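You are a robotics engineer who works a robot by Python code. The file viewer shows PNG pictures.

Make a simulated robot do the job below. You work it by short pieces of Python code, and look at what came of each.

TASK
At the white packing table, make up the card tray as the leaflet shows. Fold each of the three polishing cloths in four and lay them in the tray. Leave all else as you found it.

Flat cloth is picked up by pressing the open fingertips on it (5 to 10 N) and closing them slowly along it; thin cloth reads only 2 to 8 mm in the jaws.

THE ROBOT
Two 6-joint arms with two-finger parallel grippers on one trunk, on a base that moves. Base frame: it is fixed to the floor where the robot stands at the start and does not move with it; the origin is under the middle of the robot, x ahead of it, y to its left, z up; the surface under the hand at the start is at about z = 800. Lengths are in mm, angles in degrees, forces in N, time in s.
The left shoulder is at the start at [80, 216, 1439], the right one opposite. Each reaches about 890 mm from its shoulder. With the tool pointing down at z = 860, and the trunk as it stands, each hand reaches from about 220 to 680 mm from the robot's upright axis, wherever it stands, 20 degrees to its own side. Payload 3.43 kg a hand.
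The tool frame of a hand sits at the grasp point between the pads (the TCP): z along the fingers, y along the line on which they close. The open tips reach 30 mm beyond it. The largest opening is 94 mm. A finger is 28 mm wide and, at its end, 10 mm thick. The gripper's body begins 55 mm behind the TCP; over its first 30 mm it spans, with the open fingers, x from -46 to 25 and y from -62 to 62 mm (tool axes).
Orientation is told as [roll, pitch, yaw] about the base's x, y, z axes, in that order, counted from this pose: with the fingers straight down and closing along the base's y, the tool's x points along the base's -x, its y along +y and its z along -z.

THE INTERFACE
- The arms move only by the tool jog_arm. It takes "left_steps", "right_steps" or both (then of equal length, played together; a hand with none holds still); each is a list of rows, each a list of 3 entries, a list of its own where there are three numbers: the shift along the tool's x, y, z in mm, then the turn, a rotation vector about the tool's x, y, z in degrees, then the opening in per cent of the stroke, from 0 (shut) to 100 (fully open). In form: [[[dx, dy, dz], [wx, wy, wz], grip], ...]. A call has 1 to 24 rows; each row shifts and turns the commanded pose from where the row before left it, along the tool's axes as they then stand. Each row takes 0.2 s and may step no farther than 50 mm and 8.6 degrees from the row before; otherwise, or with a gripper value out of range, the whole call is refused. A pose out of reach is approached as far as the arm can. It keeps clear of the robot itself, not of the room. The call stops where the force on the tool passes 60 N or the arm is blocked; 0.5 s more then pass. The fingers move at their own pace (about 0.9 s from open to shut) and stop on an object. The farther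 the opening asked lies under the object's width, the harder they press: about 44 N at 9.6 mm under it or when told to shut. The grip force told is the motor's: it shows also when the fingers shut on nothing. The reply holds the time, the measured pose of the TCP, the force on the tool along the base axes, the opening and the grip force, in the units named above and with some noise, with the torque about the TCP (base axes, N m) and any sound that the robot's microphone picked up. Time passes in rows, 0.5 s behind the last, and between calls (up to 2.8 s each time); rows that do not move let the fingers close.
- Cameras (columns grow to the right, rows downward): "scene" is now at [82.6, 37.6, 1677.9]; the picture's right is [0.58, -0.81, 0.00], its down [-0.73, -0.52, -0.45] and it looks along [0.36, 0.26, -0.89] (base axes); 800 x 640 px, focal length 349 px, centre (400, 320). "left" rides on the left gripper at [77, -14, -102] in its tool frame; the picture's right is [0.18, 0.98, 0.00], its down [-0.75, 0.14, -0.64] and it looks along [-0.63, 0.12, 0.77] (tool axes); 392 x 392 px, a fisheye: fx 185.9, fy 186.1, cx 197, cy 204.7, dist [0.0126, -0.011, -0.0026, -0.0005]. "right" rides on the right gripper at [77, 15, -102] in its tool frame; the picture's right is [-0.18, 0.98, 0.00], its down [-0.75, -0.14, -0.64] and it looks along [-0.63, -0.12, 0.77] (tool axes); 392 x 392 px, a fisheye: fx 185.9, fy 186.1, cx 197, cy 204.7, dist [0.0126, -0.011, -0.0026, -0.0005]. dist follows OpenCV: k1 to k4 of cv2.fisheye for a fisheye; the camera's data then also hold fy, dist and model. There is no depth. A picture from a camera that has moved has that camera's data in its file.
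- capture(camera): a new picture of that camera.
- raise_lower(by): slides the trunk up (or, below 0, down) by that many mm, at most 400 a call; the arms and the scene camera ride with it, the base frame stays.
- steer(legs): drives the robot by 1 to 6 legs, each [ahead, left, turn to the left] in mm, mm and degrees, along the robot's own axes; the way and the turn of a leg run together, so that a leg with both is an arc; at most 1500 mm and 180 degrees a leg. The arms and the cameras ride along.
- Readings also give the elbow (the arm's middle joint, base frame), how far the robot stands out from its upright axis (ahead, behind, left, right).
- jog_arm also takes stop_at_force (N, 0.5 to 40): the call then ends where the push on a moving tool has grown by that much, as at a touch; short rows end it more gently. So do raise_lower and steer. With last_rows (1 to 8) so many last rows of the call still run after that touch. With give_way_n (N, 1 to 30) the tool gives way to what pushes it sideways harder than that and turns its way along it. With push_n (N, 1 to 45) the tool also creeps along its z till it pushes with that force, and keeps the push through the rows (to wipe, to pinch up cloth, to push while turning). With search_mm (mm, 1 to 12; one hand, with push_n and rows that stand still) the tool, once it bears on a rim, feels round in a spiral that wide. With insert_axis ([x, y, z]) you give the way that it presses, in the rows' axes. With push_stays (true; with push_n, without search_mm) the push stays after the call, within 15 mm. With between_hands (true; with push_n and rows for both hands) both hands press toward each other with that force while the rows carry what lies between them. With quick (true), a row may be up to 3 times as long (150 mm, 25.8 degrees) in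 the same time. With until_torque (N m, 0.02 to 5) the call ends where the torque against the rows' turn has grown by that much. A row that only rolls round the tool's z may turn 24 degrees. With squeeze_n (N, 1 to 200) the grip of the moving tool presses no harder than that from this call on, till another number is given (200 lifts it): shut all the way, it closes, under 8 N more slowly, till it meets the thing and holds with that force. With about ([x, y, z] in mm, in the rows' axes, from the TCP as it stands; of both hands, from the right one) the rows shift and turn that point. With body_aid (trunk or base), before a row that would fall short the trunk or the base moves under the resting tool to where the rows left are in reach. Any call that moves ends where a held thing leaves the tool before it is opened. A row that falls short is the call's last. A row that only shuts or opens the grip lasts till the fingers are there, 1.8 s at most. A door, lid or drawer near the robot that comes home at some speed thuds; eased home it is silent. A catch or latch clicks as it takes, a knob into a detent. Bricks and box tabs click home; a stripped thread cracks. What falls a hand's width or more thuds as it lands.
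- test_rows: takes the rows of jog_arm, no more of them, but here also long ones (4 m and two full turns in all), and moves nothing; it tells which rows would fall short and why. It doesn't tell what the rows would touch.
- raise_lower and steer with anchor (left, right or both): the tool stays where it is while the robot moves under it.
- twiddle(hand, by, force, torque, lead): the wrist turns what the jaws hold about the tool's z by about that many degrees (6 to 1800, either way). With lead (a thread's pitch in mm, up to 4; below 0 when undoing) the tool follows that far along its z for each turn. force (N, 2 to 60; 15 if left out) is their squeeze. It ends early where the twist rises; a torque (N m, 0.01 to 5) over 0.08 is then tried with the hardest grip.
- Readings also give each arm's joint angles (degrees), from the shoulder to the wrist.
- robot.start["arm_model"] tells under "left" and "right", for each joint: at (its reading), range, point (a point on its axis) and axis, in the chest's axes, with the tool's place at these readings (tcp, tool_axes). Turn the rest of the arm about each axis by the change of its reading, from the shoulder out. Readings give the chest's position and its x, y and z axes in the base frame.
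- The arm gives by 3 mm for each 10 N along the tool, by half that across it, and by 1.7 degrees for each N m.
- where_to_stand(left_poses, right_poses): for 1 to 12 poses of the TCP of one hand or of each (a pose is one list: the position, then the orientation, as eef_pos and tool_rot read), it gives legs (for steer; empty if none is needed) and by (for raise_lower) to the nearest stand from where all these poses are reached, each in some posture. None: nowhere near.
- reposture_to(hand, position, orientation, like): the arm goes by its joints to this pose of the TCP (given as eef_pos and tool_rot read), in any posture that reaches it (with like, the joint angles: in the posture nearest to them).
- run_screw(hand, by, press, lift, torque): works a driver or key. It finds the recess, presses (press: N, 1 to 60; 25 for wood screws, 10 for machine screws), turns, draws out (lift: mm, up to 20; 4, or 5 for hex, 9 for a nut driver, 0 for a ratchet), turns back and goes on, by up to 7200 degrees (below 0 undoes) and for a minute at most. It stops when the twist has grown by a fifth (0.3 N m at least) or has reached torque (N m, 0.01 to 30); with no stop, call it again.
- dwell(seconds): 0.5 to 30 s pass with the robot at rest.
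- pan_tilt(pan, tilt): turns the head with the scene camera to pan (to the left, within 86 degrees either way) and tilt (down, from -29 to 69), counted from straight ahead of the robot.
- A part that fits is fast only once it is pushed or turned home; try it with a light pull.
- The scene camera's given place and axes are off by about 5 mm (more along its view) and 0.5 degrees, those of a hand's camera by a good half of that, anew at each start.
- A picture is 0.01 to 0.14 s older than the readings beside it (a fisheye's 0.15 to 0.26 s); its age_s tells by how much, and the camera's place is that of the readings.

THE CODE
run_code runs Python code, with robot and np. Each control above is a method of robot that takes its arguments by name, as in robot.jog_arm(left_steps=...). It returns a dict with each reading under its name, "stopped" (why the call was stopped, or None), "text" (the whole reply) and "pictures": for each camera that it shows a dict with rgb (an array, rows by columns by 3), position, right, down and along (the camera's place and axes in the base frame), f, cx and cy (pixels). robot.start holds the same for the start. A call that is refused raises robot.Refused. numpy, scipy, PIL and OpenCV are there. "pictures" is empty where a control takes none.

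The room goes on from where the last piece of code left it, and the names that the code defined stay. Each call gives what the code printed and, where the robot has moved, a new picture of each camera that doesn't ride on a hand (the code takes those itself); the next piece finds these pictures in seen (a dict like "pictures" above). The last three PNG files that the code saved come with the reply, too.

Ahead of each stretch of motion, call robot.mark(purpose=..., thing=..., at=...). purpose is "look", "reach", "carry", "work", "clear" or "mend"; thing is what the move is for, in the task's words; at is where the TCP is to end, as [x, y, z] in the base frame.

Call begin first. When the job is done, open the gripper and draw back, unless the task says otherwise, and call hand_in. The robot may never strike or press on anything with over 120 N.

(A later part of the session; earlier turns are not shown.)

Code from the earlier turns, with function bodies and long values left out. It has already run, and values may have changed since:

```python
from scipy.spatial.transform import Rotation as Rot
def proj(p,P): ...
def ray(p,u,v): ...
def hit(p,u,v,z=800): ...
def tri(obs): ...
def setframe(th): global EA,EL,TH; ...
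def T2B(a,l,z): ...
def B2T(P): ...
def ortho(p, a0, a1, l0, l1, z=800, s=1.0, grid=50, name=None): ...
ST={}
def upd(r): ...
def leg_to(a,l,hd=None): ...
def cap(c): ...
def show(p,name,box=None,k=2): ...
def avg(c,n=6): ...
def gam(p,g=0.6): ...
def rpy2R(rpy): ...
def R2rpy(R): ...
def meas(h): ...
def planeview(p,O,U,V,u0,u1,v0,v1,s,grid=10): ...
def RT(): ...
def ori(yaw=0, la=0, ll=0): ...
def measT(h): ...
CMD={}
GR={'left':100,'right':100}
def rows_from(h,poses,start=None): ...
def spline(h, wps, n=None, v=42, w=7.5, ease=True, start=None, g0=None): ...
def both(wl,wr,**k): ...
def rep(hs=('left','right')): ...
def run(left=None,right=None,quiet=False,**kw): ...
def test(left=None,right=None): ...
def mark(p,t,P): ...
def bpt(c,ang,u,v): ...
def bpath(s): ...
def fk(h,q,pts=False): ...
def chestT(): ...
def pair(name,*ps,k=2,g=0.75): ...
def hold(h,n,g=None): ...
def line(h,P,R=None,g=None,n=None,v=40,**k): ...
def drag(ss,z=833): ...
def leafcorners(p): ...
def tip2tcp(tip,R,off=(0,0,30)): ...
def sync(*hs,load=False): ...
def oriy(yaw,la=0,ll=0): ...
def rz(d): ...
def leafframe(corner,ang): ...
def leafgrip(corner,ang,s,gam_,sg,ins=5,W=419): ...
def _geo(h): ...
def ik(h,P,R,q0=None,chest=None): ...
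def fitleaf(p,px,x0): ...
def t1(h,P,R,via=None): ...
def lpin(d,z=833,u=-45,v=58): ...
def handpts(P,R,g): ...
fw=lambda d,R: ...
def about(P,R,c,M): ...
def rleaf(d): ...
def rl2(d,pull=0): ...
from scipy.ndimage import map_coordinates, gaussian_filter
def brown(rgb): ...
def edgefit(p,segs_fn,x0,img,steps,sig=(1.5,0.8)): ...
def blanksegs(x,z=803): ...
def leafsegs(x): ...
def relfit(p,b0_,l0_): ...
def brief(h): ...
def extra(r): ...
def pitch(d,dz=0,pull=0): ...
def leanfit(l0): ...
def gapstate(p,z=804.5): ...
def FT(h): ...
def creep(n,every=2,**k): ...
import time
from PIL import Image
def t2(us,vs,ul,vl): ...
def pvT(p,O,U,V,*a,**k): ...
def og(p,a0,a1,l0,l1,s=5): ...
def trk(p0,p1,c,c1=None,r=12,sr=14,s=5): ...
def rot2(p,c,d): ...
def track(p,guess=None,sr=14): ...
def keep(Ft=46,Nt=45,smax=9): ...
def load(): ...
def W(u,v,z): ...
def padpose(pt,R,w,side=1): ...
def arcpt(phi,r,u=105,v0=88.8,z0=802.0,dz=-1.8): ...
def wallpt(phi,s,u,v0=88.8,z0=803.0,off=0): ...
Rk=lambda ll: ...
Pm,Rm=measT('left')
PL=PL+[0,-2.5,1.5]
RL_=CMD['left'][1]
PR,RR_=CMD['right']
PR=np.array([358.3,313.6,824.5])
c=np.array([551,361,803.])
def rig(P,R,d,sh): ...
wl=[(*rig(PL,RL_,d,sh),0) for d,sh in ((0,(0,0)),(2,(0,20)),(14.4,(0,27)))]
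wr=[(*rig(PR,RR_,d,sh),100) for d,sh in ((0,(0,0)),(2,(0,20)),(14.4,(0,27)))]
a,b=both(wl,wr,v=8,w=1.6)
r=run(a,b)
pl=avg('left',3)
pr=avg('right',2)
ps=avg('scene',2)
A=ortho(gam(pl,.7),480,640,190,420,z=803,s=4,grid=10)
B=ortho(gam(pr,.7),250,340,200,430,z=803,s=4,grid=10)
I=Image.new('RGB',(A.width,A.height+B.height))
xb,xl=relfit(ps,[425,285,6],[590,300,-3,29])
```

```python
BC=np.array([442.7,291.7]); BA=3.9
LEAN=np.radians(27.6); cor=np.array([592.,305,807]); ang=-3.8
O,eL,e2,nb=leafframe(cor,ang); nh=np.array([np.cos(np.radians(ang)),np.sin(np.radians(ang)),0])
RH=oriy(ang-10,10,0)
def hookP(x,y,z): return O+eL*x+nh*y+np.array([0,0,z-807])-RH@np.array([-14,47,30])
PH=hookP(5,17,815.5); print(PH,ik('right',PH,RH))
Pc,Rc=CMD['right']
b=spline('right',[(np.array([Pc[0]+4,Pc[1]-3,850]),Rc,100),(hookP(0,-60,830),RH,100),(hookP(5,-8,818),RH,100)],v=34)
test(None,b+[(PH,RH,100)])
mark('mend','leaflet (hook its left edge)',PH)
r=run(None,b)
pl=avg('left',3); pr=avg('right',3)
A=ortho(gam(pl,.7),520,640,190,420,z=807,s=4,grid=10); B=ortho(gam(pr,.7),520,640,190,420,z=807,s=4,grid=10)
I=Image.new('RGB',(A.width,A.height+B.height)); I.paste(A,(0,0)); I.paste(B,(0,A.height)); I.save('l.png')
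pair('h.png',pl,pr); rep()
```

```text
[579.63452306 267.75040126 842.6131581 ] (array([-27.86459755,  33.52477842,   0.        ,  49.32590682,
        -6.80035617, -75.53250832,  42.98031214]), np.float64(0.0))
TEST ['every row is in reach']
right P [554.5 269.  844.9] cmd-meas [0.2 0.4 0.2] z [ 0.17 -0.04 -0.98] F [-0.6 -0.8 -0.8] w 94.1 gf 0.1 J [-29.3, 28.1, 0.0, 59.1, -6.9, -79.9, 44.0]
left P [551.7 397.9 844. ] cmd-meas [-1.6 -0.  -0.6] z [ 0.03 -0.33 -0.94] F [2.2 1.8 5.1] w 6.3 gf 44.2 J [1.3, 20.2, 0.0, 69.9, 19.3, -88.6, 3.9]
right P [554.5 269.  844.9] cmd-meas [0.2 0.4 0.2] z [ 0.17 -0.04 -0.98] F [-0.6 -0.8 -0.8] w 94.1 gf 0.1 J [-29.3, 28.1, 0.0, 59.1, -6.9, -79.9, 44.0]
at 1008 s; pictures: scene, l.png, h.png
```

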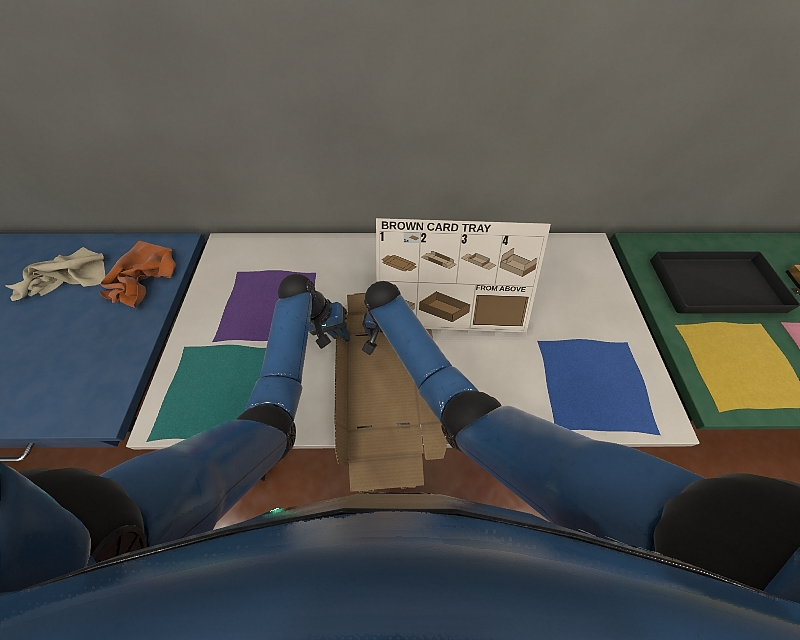

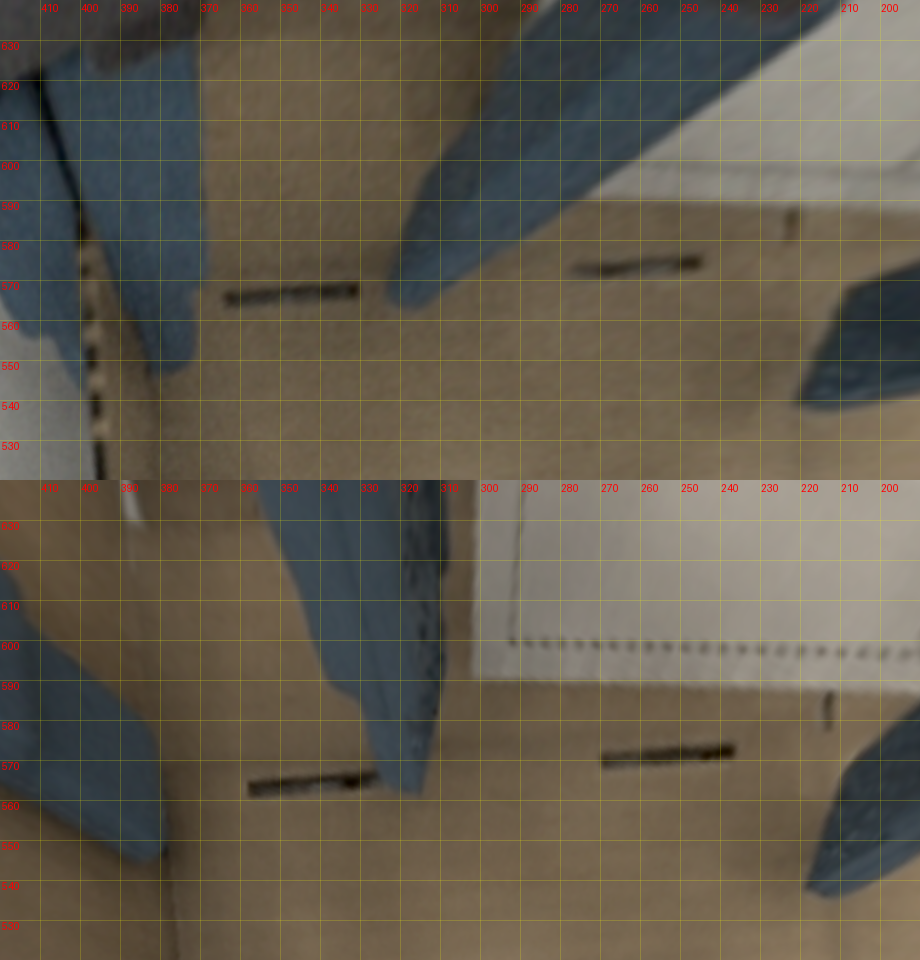

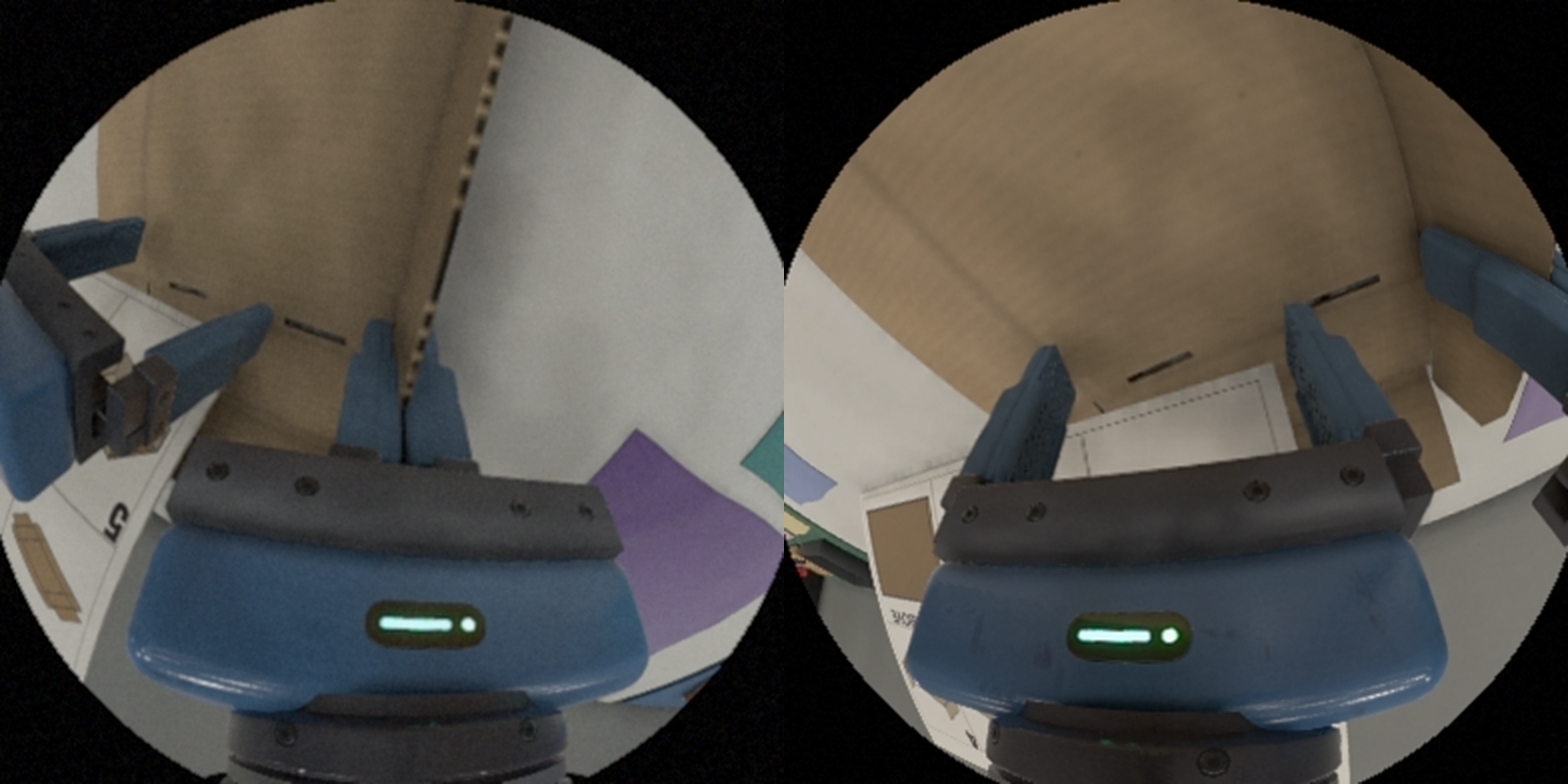

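```python
cor=np.array([590.5,302.5,807]); ang=-2.5
O,eL,e2,nb=leafframe(cor,ang); nh=np.array([np.cos(np.radians(ang)),np.sin(np.radians(ang)),0])
b=spline('right',[(hookP(6,18,815.5),RH,100),(hookP(1,19,815.5),RH,100)],v=8)
r=run(None,b,stop_at_force=8)
mark('mend','leaflet (push it off the blank, lengthwise)',hookP(-160,19,815.5))
EV=np.array([-np.sin(np.radians(5)),np.cos(np.radians(5)),0])
a,b=both([(CMD['left'][0]+EV*6,CMD['left'][1],0)],[(hookP(-10,19,815.5),RH,100)],v=2.5)
r=run(a+[a[-1]],b+[b[-1]]); print(brief('left'),brief('right'))
pl=avg('left',2); pr=avg('right',2)
A=ortho(gam(pl,.7),520,640,190,420,z=807,s=4,grid=10); B=ortho(gam(pr,.7),520,640,190,420,z=807,s=4,grid=10)
I=Image.new('RGB',(A.width,A.height+B.height)); I.paste(A,(0,0)); I.paste(B,(0,A.height)); I.save('l.png')
pair('h.png',pl,pr)
```

```text
right P [579.5 262.7 842.9] cmd-meas [ 0.4 -1.2 -0.3] z [ 0.17 -0.04 -0.98] F [-0.3  3.  -2.7] w 94.1 gf 0.3 J [-27.4, 32.3, 0.0, 51.6, -6.5, -76.2, 42.3]
left P [551.3 397.7 842.8] cmd-meas [-1.6  6.1  0.6] z [ 0.03 -0.35 -0.93] F [  5.5 -18.5   2.5] w 7.3 gf 44.1 J [1.9, 20.2, 0.0, 69.4, 20.8, -88.4, 2.6]
right P [578.4 257.2 842.6] cmd-meas [ 1.  -6.6  0. ] z [ 0.17 -0.02 -0.99] F [-3.5 17.6 -2.8] w 94.1 gf 0.6 J [-26.6, 31.1, 0.0, 53.7, -5.6, -76.6, 40.2]
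l P[551.3 397.7 842.8] F[  5.5 -18.5   2.5] T[-0.93 -0.05 -0.77] r P[578.4 257.2 842.6] F[-3.5 17.6 -2.8] T[0.37 0.01 0.77]
at 1015 s; pictures: scene, l.png, h.png
```

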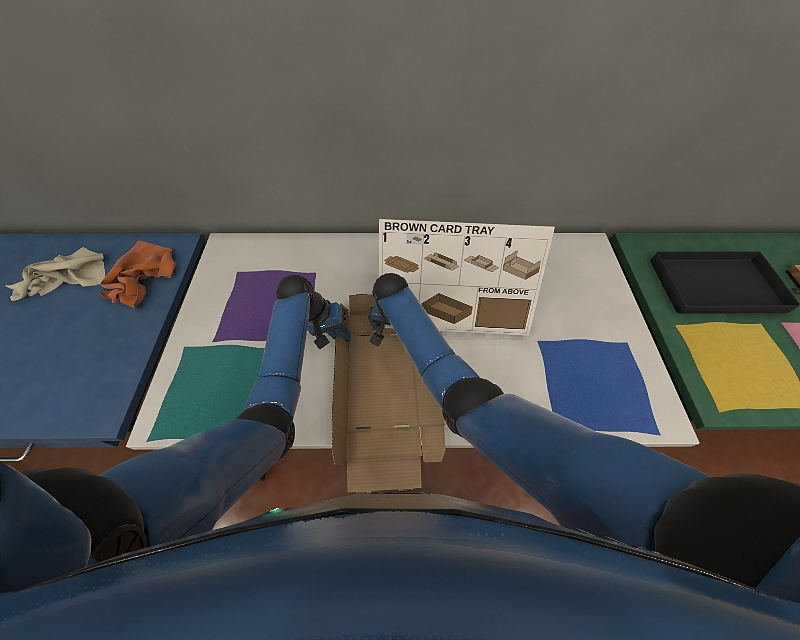

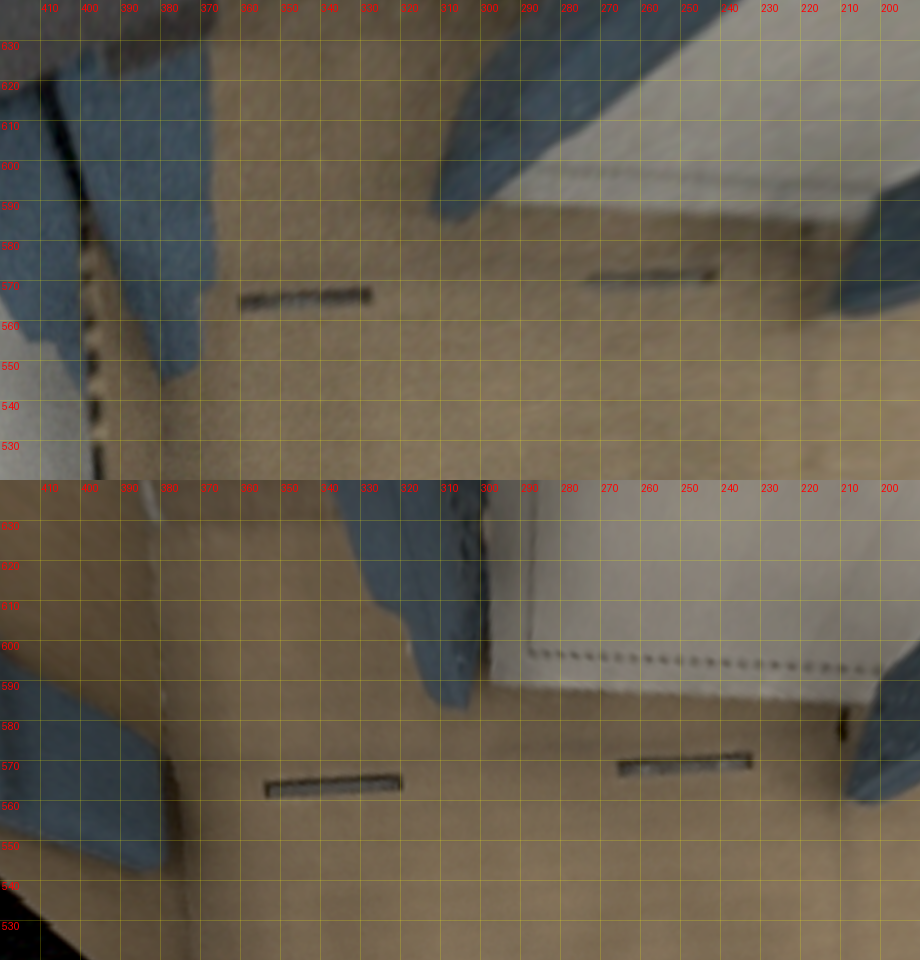

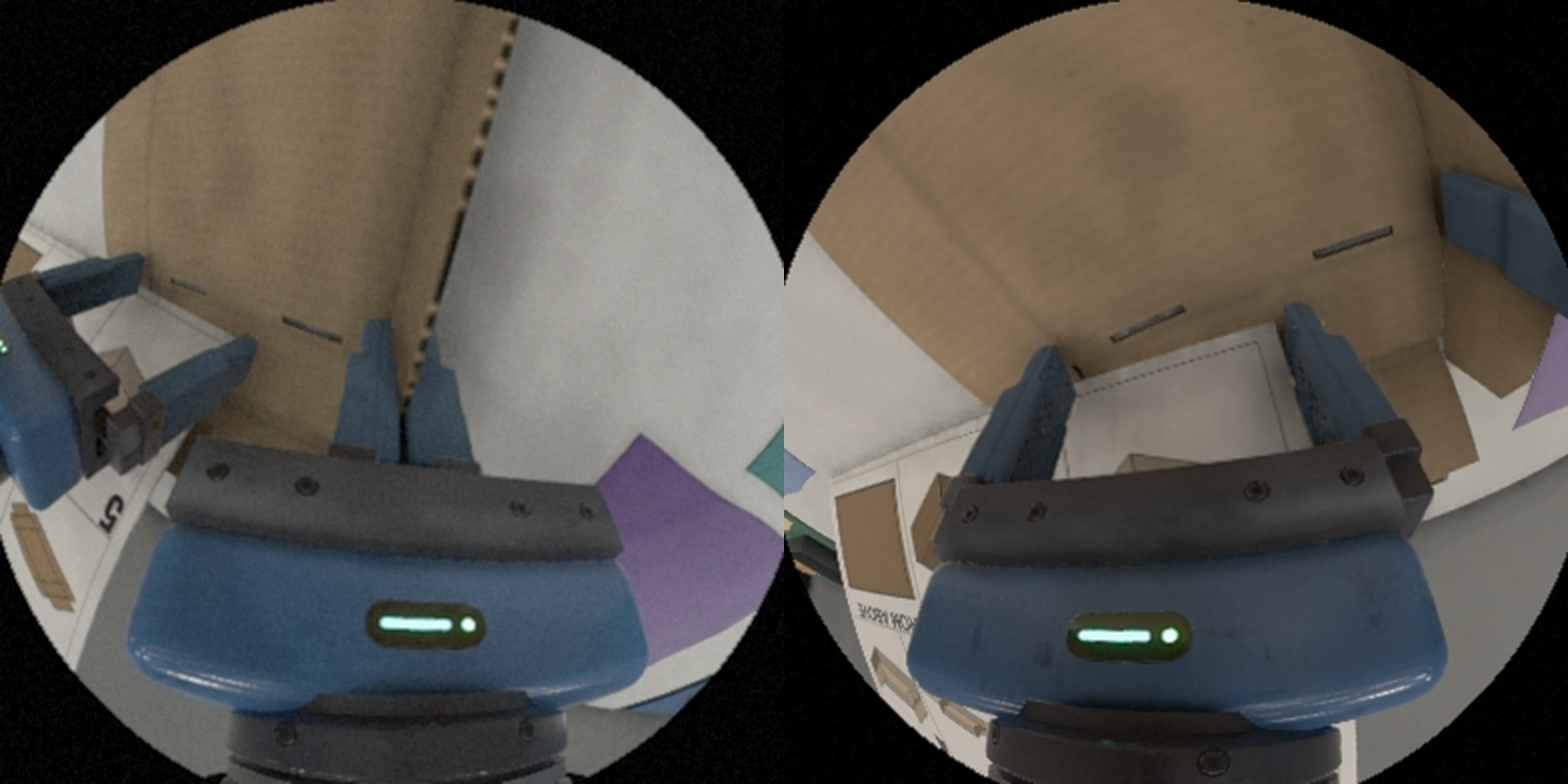

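```python
def TT(h): return RT().T@np.array(ST[h+'_wrist_torque'])
def rv(d): return Rot.from_rotvec(np.radians(np.array(d,float))).as_matrix()
for k in range(2):
    a,b=both([(CMD['left'][0]+EV*5.3,rv([1.2,0,1.1])@CMD['left'][1],0)],[(CMD['right'][0]-eL*6.0,rv([-0.6,0,-1.2])@CMD['right'][1],100)],v=2.5)
    r=run(a+[a[-1]],b+[b[-1]],quiet=True); print(brief('left'),brief('right'),ST['left_grip_width'])
    if r['stopped'] or ST['left_grip_width']>13: break
pl=avg('left',2); pr=avg('right',2)
A=ortho(gam(pl,.7),520,640,190,420,z=807,s=4,grid=10); B=ortho(gam(pr,.7),520,640,190,420,z=807,s=4,grid=10)
I=Image.new('RGB',(A.width,A.height+B.height)); I.paste(A,(0,0)); I.paste(B,(0,A.height)); I.save('l.png')
pair('h.png',pl,pr); rep()
```

```text
l P[551.3 399.5 842.9] F[  7.9 -30.6   1.1] T[-1.2  -0.18 -1.17] r P[577.7 256.6 843.3] F[-5.3 29.2 -0.9] T[0.71 0.24 1.11] 8.0
l P[551.7 399.8 844.1] F[  9.6 -43.7   4. ] T[-1.75  0.07 -1.53] r P[577.  255.3 844.6] F[-5.9 42.6 -3.2] T[0.95 0.2  1.55] 9.1
left P [551.7 399.8 844.1] cmd-meas [-2.9 14.6 -0.7] z [ 0.03 -0.36 -0.93] F [  9.6 -43.7   4. ] w 9.1 gf 43.8 J [2.2, 20.2, 0.0, 69.6, 21.0, -88.6, 2.7]
right P [577.  255.3 844.6] cmd-meas [  1.9 -16.7  -2. ] z [ 0.17 -0.02 -0.99] F [-5.9 42.6 -3.2] w 94.1 gf 1.0 J [-26.4, 30.6, 0.0, 54.9, -5.4, -77.4, 40.3]
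at 1022 s; pictures: scene, l.png, h.png
```

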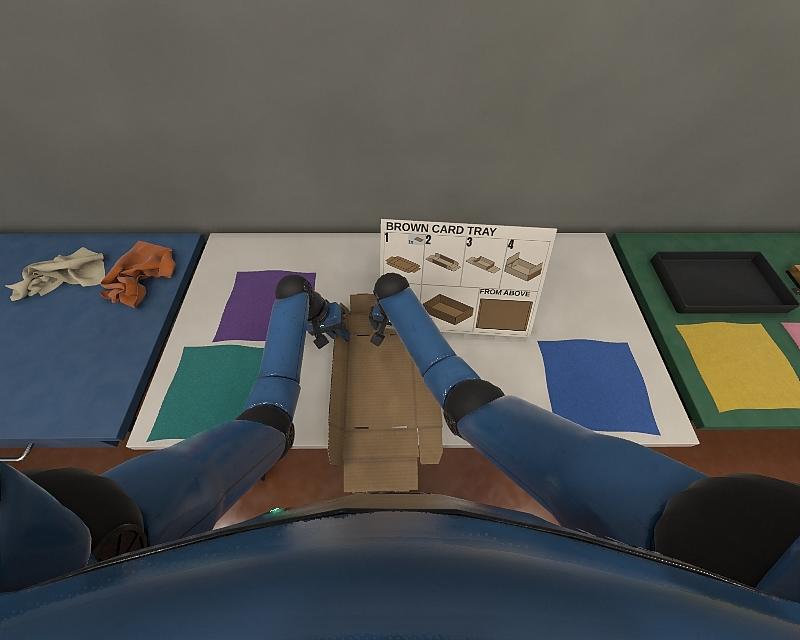

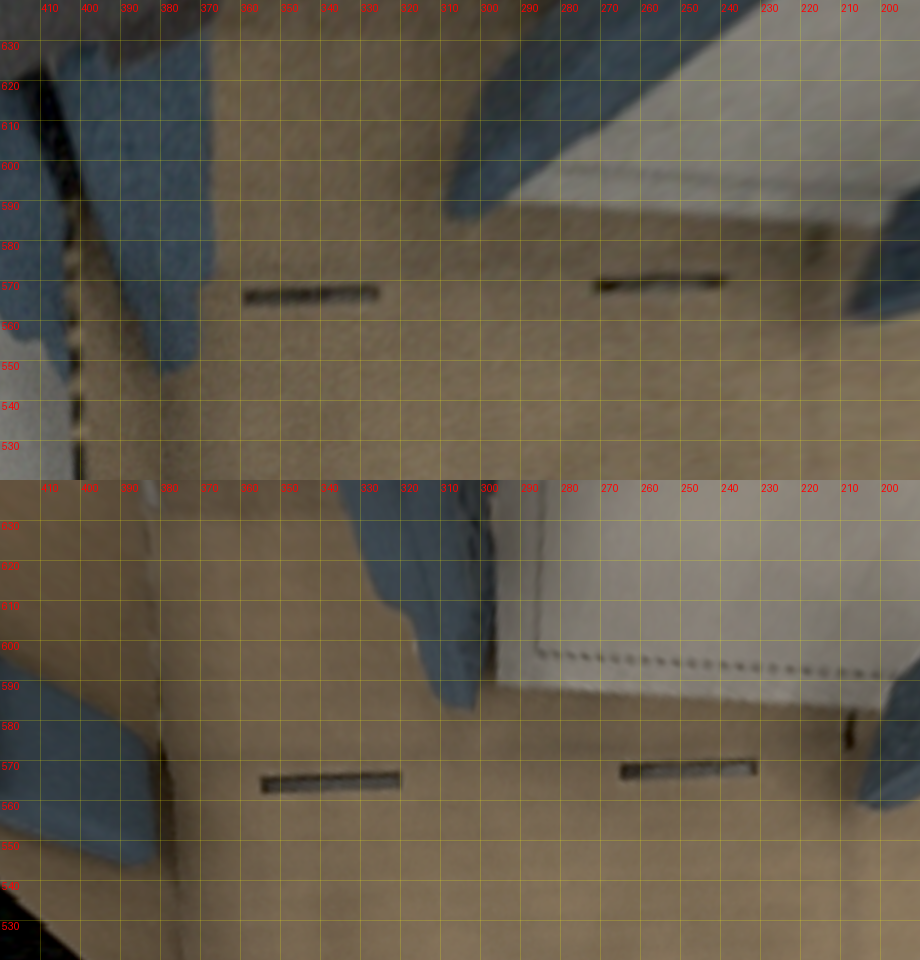

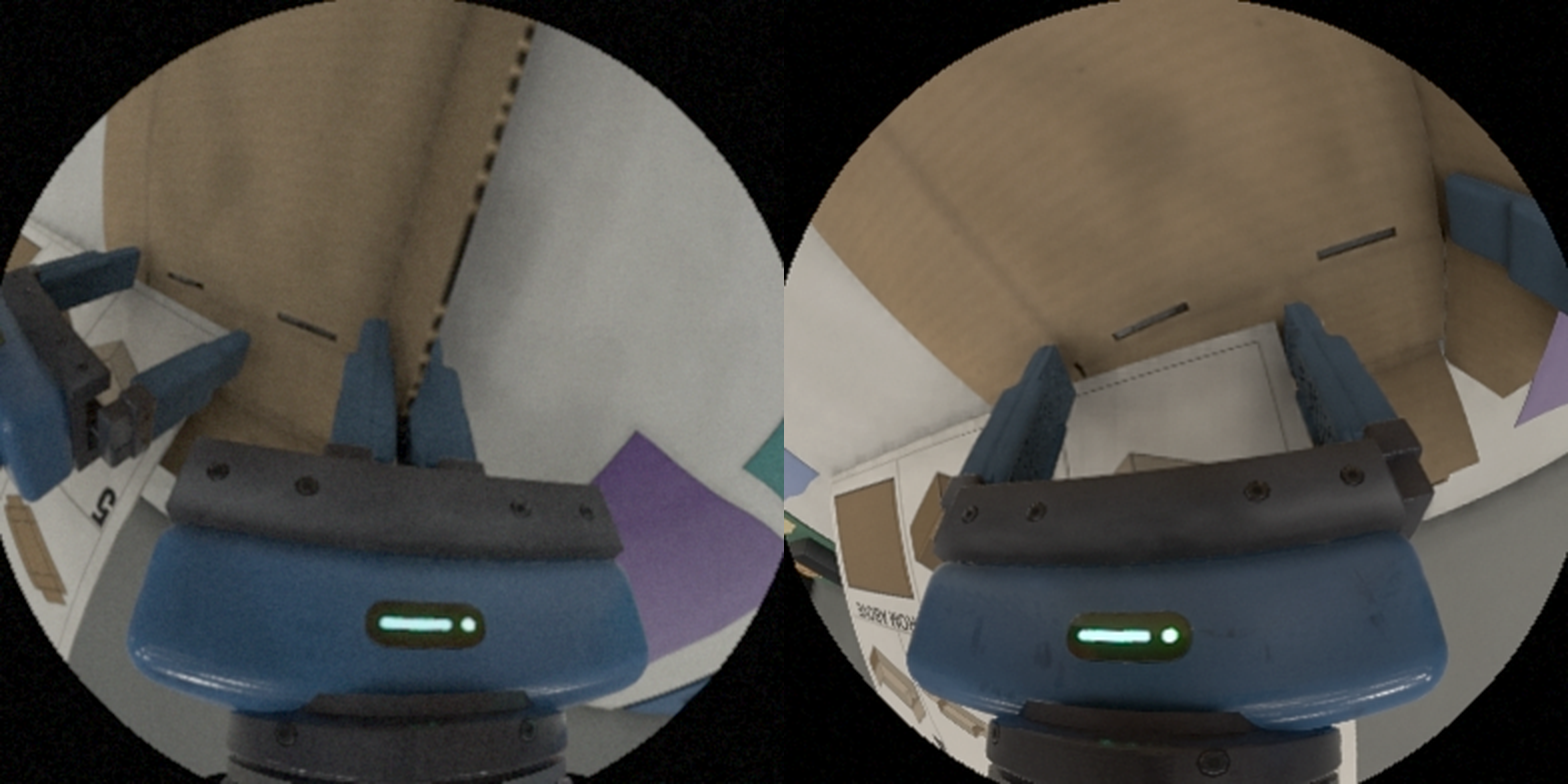

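```python
def gap(): return (measT('left')[0]-measT('right')[0])@EV
def keep2(Ft=53.5,tol=2.0):
    f=max(np.linalg.norm(FT('right')),np.linalg.norm(FT('left'))-1.5); e=Ft-f
    if abs(e)<tol: return None
    s=np.clip(e*0.75,-4,8)
    return run(None,line('right',CMD['right'][0]-eL*s,n=4),quiet=True)
def creep2(n,every=2,**k):
    for i in range(n):
        r=keep2(**k)
        if r and r['stopped']: return False
        r=upd(robot.dwell(seconds=30))
        if i%every==every-1 or extra(r): print(f"{ST['time_s']:.0f} gap {gap():.1f}",brief('left'),brief('right'),ST['left_grip_width'],extra(r))
        if r['stopped'] or np.linalg.norm(FT('right')[:2])<35 or ST['left_grip_width']>16: print('STOP',r['stopped'],brief('left'),brief('right')); return False
    return True
def look2():
    pl=avg('left',2); pr=avg('right',2)
    A=ortho(gam(pl,.7),520,640,100,440,z=807,s=3.5,grid=10); B=ortho(gam(pr,.7),520,640,100,440,z=807,s=3.5,grid=10)
    I=Image.new('RGB',(A.width,A.height+B.height)); I.paste(A,(0,0)); I.paste(B,(0,A.height)); I.save('l.png')
    pair('h.png',pl,pr,k=1.5)
a,b=both([(CMD['left'][0]+EV*3.5+[0,0,-2],rv([1.0,0,0.6])@CMD['left'][1],0)],[(CMD['right'][0]-eL*4.0,rv([-0.4,0,-0.7])@CMD['right'][1],100)],v=2.5)
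r=run(a+[a[-1]],b+[b[-1]],quiet=True); print(f"gap {gap():.1f}",brief('left'),brief('right'),ST['left_grip_width'])
t0=time.time(); ok=creep2(8,every=1); print(time.time()-t0)
look2()
```

```text
gap 147.5 l P[552.4 400.8 843.4] F[ 10.7 -52.5   6.4] T[-2.43 -0.1  -1.4 ] r P[575.6 254.8 844.3] F[-8.  51.4 -5.2] T[0.9  0.21 1.86] 9.8
1056 gap 150.5 l P[553.  402.3 842.5] F[ 13.  -48.2   4.3] T[-1.92 -0.42 -1.31] r P[574.8 253.1 844.3] F[-11.5  46.4  -4.7] T[0.84 0.34 1.85] 10.8 []
1087 gap 152.1 l P[552.6 401.4 842.4] F[ 13.6 -49.3   3.1] T[-2.23  0.11 -1.65] r P[574.7 250.6 844.6] F[-12.2  48.8   0.9] T[0.72 0.15 1.79] 11.2 []
1119 gap 153.2 l P[552.4 400.7 842.4] F[ 14.6 -51.9   2.5] T[-2.26  0.1  -1.64] r P[574.7 248.9 845.2] F[-11.6  52.4  -0.8] T[0.54 0.28 1.64] 11.5 []
1149 gap 153.5 l P[552.1 400.8 842.4] F[ 11.5 -51.5   4.3] T[-2.35 -0.41 -1.21] r P[574.4 248.7 845.2] F[-10.   51.5  -2. ] T[0.25 0.2  1.44] 11.5 []
1180 gap 153.7 l P[552.1 400.9 842.8] F[ 12.  -50.9   5.4] T[-2.27  0.   -1.41] r P[574.6 248.6 845.5] F[-11.1  52.6  -2.3] T[ 0.12 -0.04  1.45] 11.5 []
1210 gap 153.8 l P[552.1 400.9 843. ] F[  9.5 -50.9   7.6] T[-2.08 -0.65 -1.1 ] r P[574.7 248.5 845.8] F[-8.2 52.5 -5.4] T[-0.09  0.24  1.37] 11.5 []
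1240 gap 154.0 l P[551.9 401.  843.3] F[ 13.6 -51.2   3.1] T[-2.33 -0.2  -1.33] r P[574.7 248.4 846. ] F[-9.8 51.   1.2] T[0.37 0.41 1.4 ] 11.5 []
1271 gap 154.1 l P[551.8 401.  843.6] F[  9.3 -50.2   7.8] T[-2.42 -0.68 -1.28] r P[574.9 248.4 846.2] F[-7.3 50.8 -2.4] T[0.07 0.27 1.09] 11.5 []
192.06227707862854
at 1273 s; pictures: scene, l.png, h.png
```

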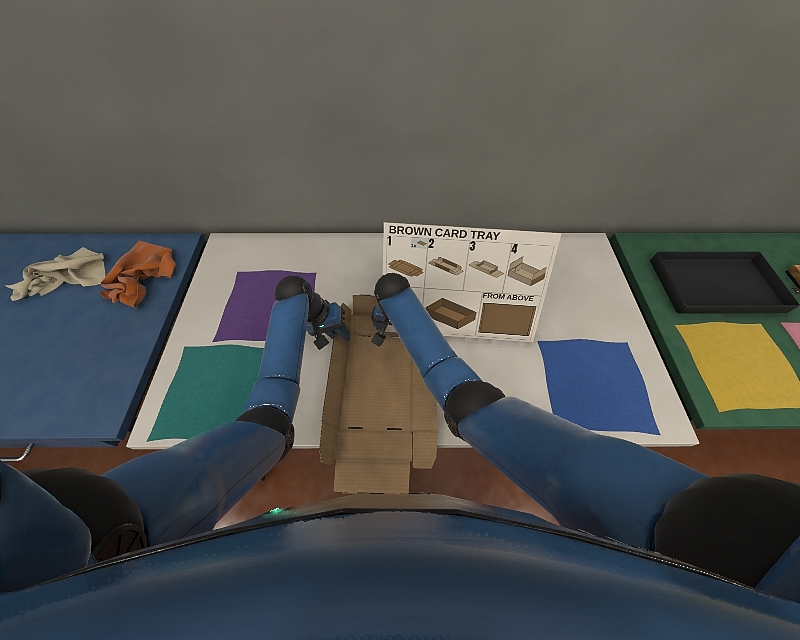

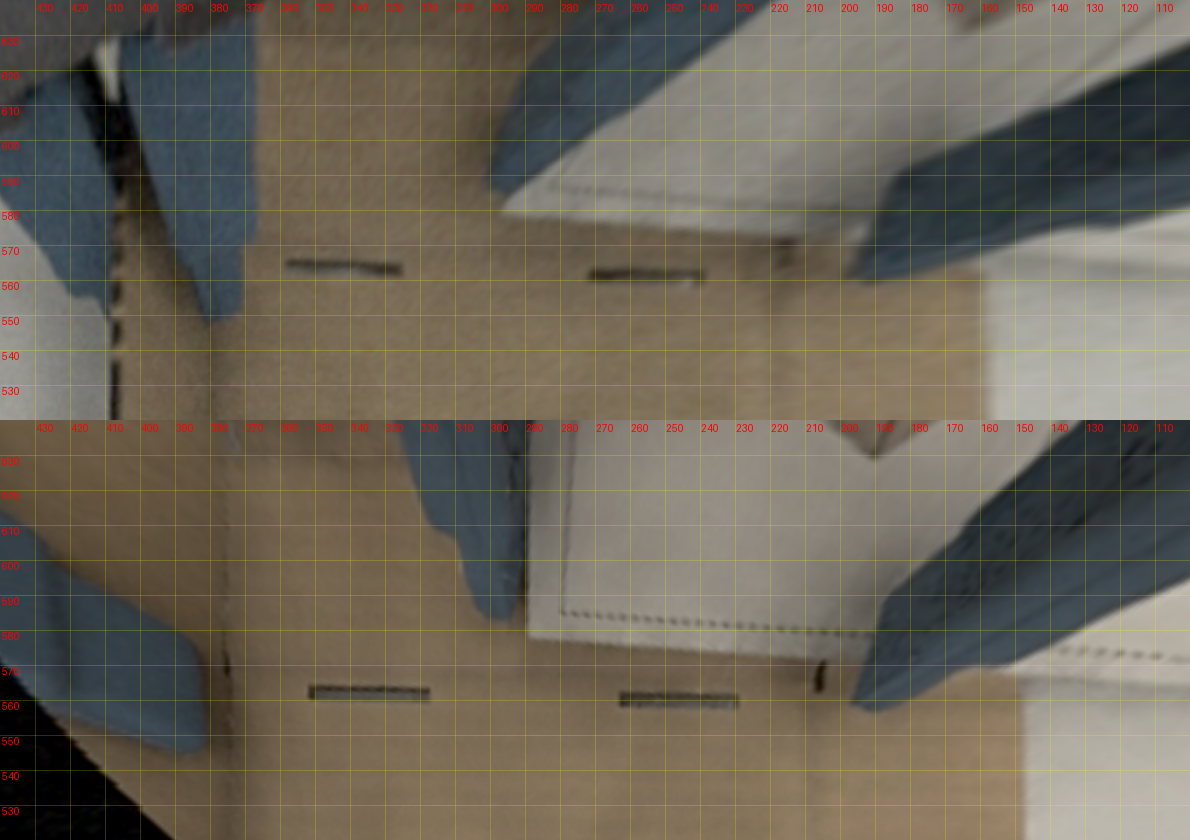

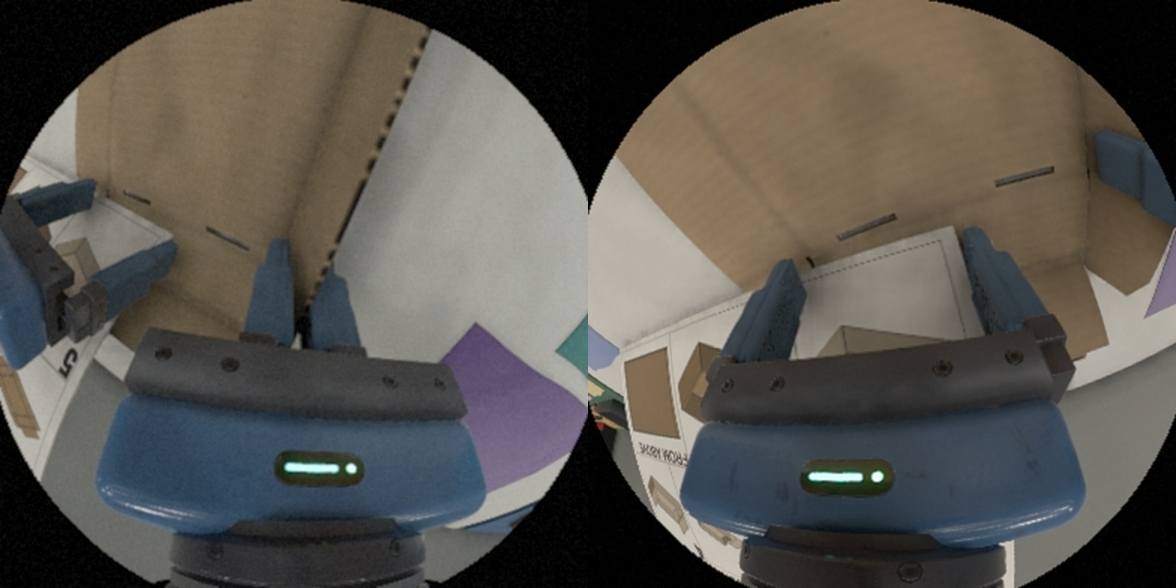

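```python
ps=avg('scene',4); pl=avg('left',4); pr=avg('right',4)
show(gam(ps,.8),'s.png',(310,200,580,420),5)
show(gam(pl,.6),'l.png',(30,90,230,260),6)
show(gam(pr,.6),'r.png',(20,110,392,260),4)
xb,xl=relfit(ps,[432,293,-1],[580,293,-4.5,25])
print(fitleaf(ps,[(383,331),(535,342),(560.5,233),(384,222)],[580,293,807,0,25,-4]))
```

```text
[ 4.413e+02  2.978e+02 -3.000e-01] [599.2 290.4  -4.8  23.1] rel 4.6 corner u,v 157.9 -6.6
(array([ 5.794e+02,  2.897e+02,  8.024e+02, -1.000e-01,  3.240e+01,
       -4.600e+00]), array([[ 579.4,  289.7,  802.4],
       [ 546.3, -129. ,  802.8],
       [ 704.9, -141.2, 1053.6],
       [ 738. ,  277.5, 1053.2]]), np.float64(1.0))
at 1281 s; pictures: s.png, l.png, r.png
```

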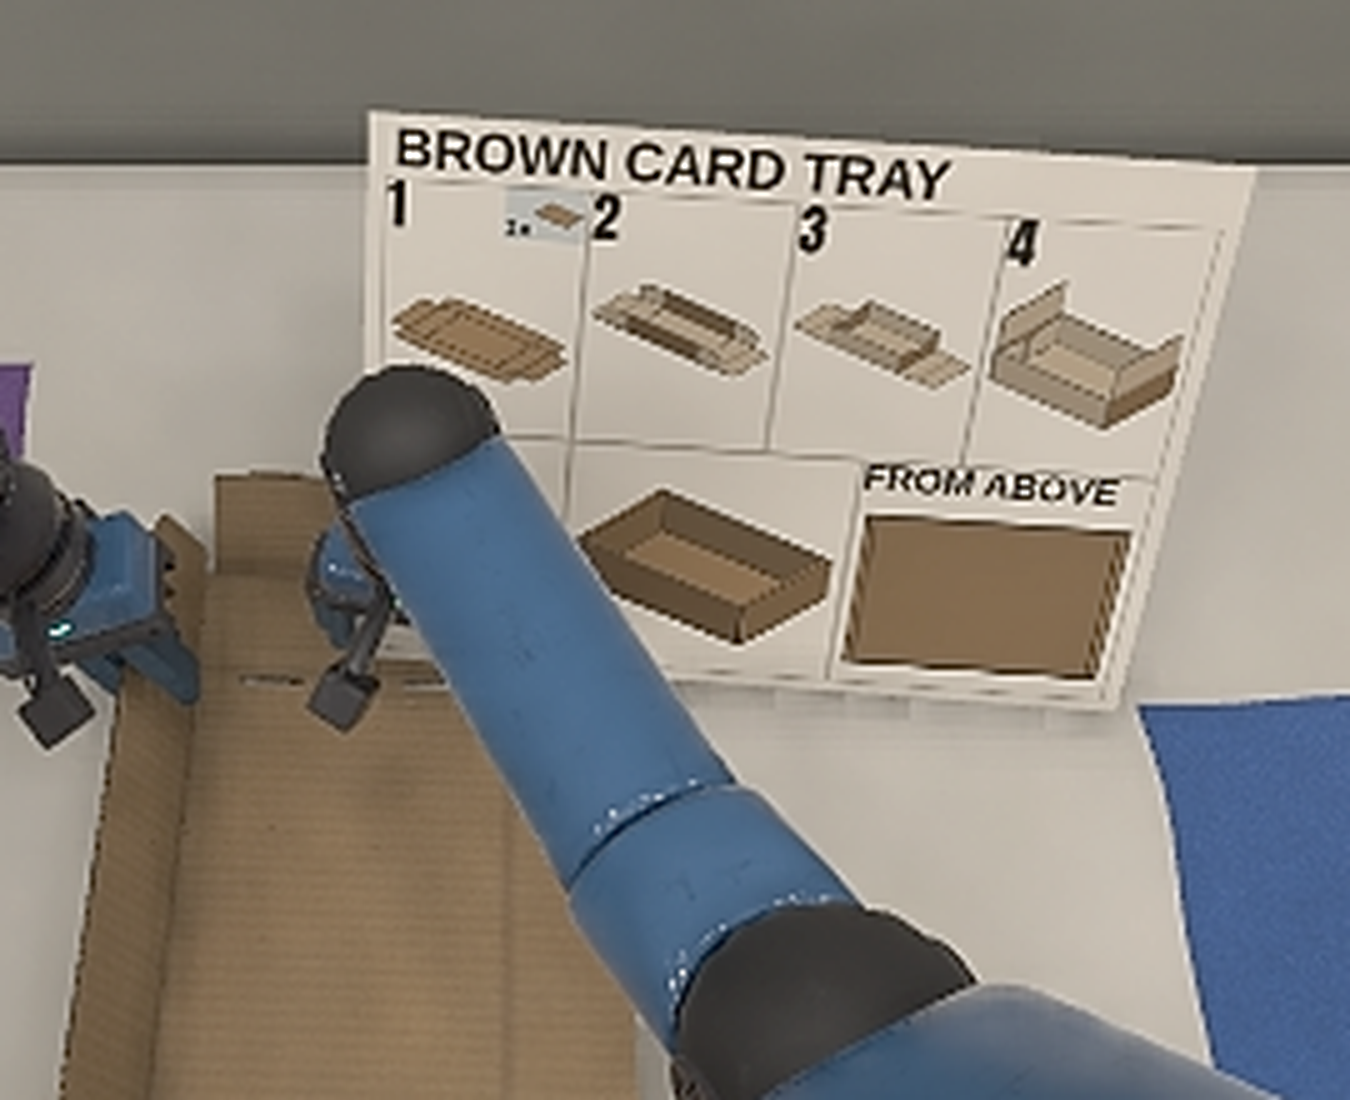

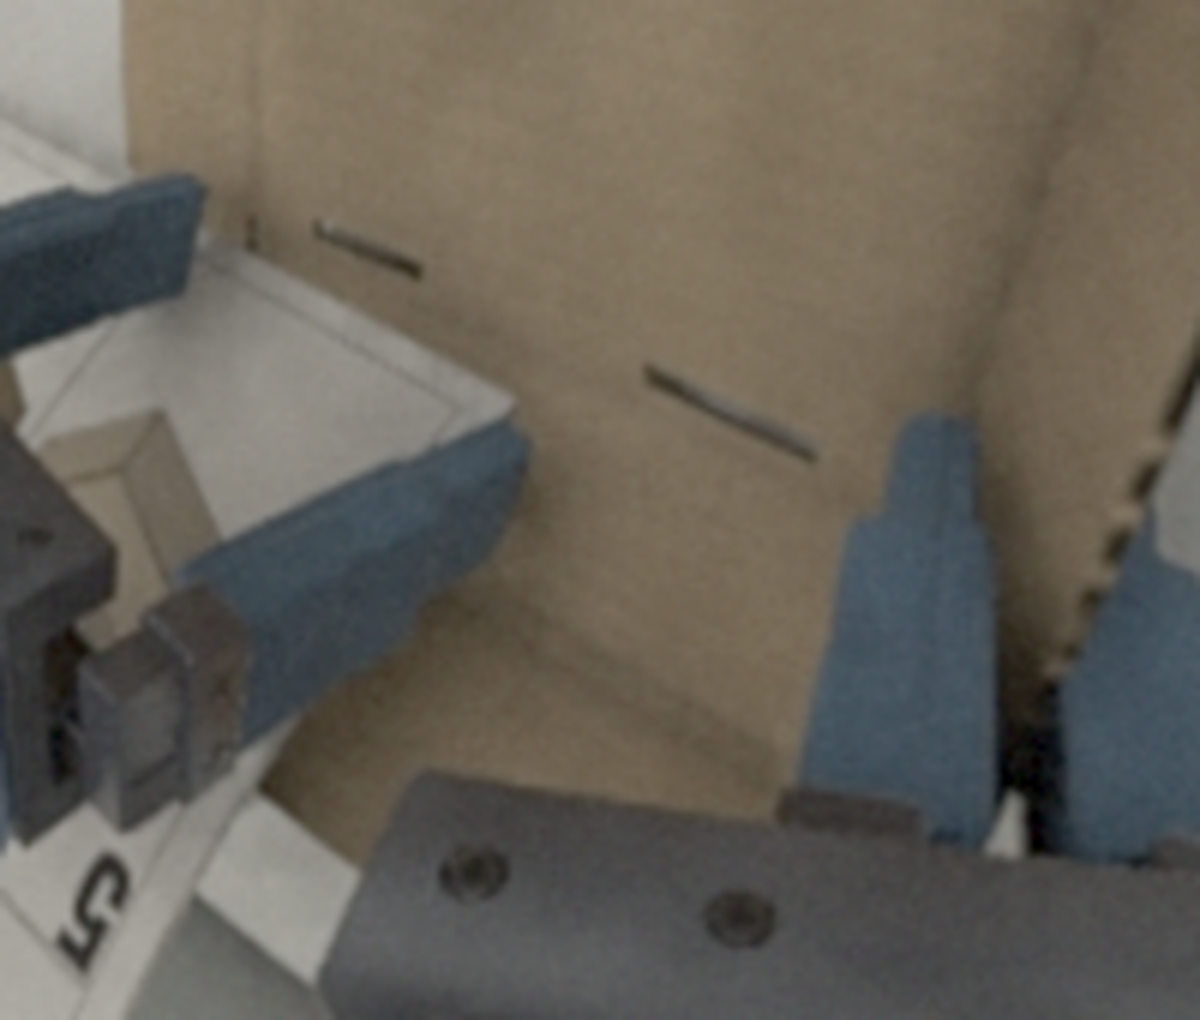

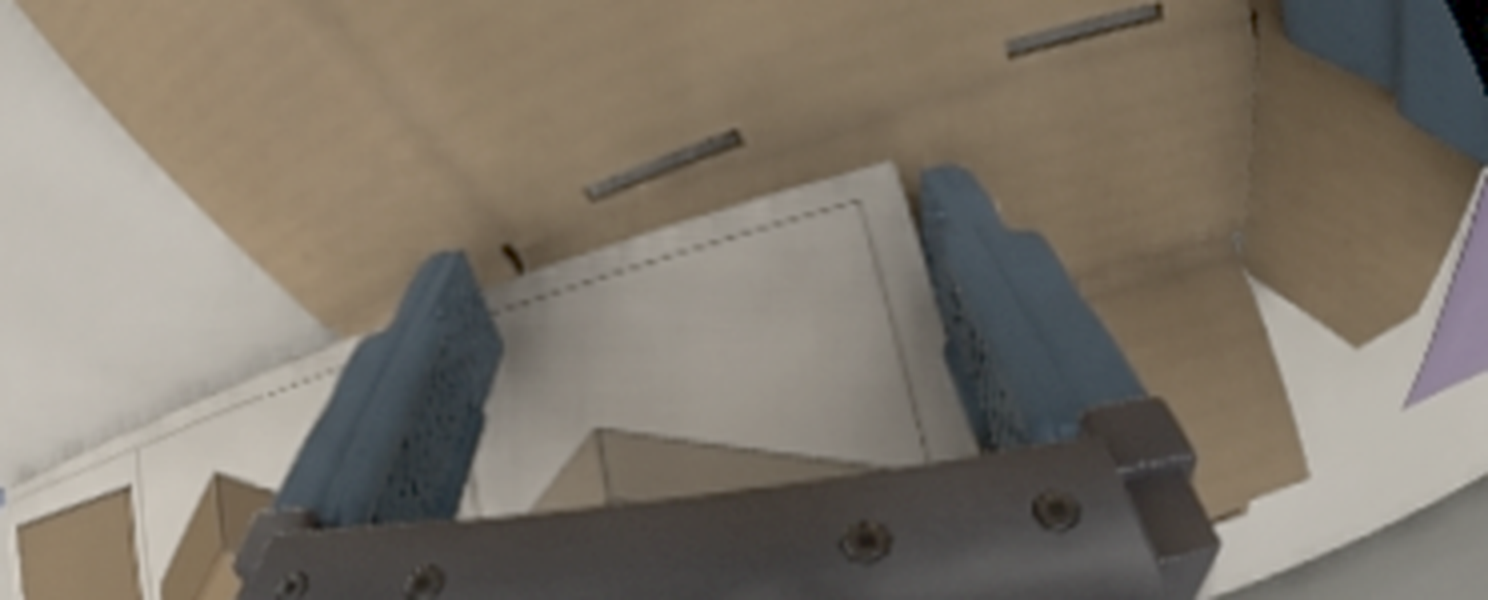

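```python
def turnpair(d,sh=(0,0),c=None):
    global eL,EV
    c=measT('left')[0]+30*measT('left')[1][:,2] if c is None else c
    w={}
    for h in('left','right'):
        P2,R2=about(*CMD[h],c,rz(d)); w[h]=[(P2+np.array([*sh,0]),R2,GR[h])]
    a,b=both(w['left'],w['right'],v=3,w=0.6); r=run(a,b,quiet=True); eL=rz(d)@eL; EV=rz(d)@EV; return r
eL=np.array([-np.sin(np.radians(-3)),np.cos(np.radians(-3)),0]); EV=np.array([0,1.,0])
turnpair(5); print(brief('left'),brief('right'))
def feat(p,pts,r=9,sr=10):
    return None
def slotfit(p,c,z=807):
    # centre and angle of a dark slot near c in the ortho view
    s=5; G=og2(p,c[0]-9,c[0]+9,c[1]-26,c[1]+26,z,s).mean(-1); G=gaussian_filter(G,1.5)
    bg=np.percentile(G,75,axis=0,keepdims=True); D=np.clip(bg-G-0.12*bg,0,None); M=D>0.3*D.max()
    from scipy.ndimage import label,binary_closing,binary_fill_holes
    M=binary_fill_holes(binary_closing(M,np.ones((15,9)))); L,n=label(M); k=np.argmax([(L==i+1).sum() for i in range(n)])+1
    y,x=np.nonzero(L==k); return np.array([c[0]+9-y.mean()/s,c[1]+26-(np.percentile(x,1)+np.percentile(x,99))/2/s])
def og2(p,a0,a1,l0,l1,z,s=5): return np.asarray(ortho(gam(p,.7),a0,a1,l0,l1,z=z,s=s,grid=0)).astype(np.float32)
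prA=avg('right',4); tA=ST['time_s']
t0=time.time(); ok=creep2(12,every=2); print(time.time()-t0)
prB=avg('right',4)
A=ortho(gam(prA,.7),550,620,190,390,z=807,s=7,grid=10); B=ortho(gam(prB,.7),550,620,190,390,z=807,s=7,grid=10)
I=Image.new('RGB',(A.width,A.height+B.height)); I.paste(A,(0,0)); I.paste(B,(0,A.height)); I.save('l.png')
```

```text
l P[551.3 401.  843.8] F[ 19.3 -49.6   3. ] T[-2.11 -0.47 -1.36] r P[586.1 250.7 846.6] F[-18.6  48.8   4.5] T[0.   0.12 1.15]
1348 gap 153.1 l P[550.8 401.5 844.2] F[ 14.4 -48.1   7.6] T[-2.42 -0.57 -1.46] r P[588.1 251.1 846.4] F[-14.   50.    2.3] T[0.3  0.12 1.26] 11.5 []
1409 gap 153.5 l P[550.6 401.6 844.7] F[ 16.4 -47.3   5.8] T[-2.61 -0.16 -1.71] r P[588.1 250.8 846.5] F[-14.1  49.3   2.6] T[0.31 0.1  1.3 ] 11.5 []
1472 gap 156.0 l P[550.6 401.8 844.5] F[ 15.3 -48.2   5.9] T[-2.28 -0.51 -1.31] r P[588.4 248.5 846.6] F[-11.9  48.5   1.7] T[0.14 0.13 1.32] 14.3 []
STOP None l P[550.9 403.5 846.1] F[ 14.6 -42.8   9.3] T[-2.18 -0.43 -1.51] r P[588.2 244.  846.9] F[-12.8  44.7   1.9] T[0.13 0.07 1.25]
177.58347749710083
at 1506 s; pictures: scene, l.png
```

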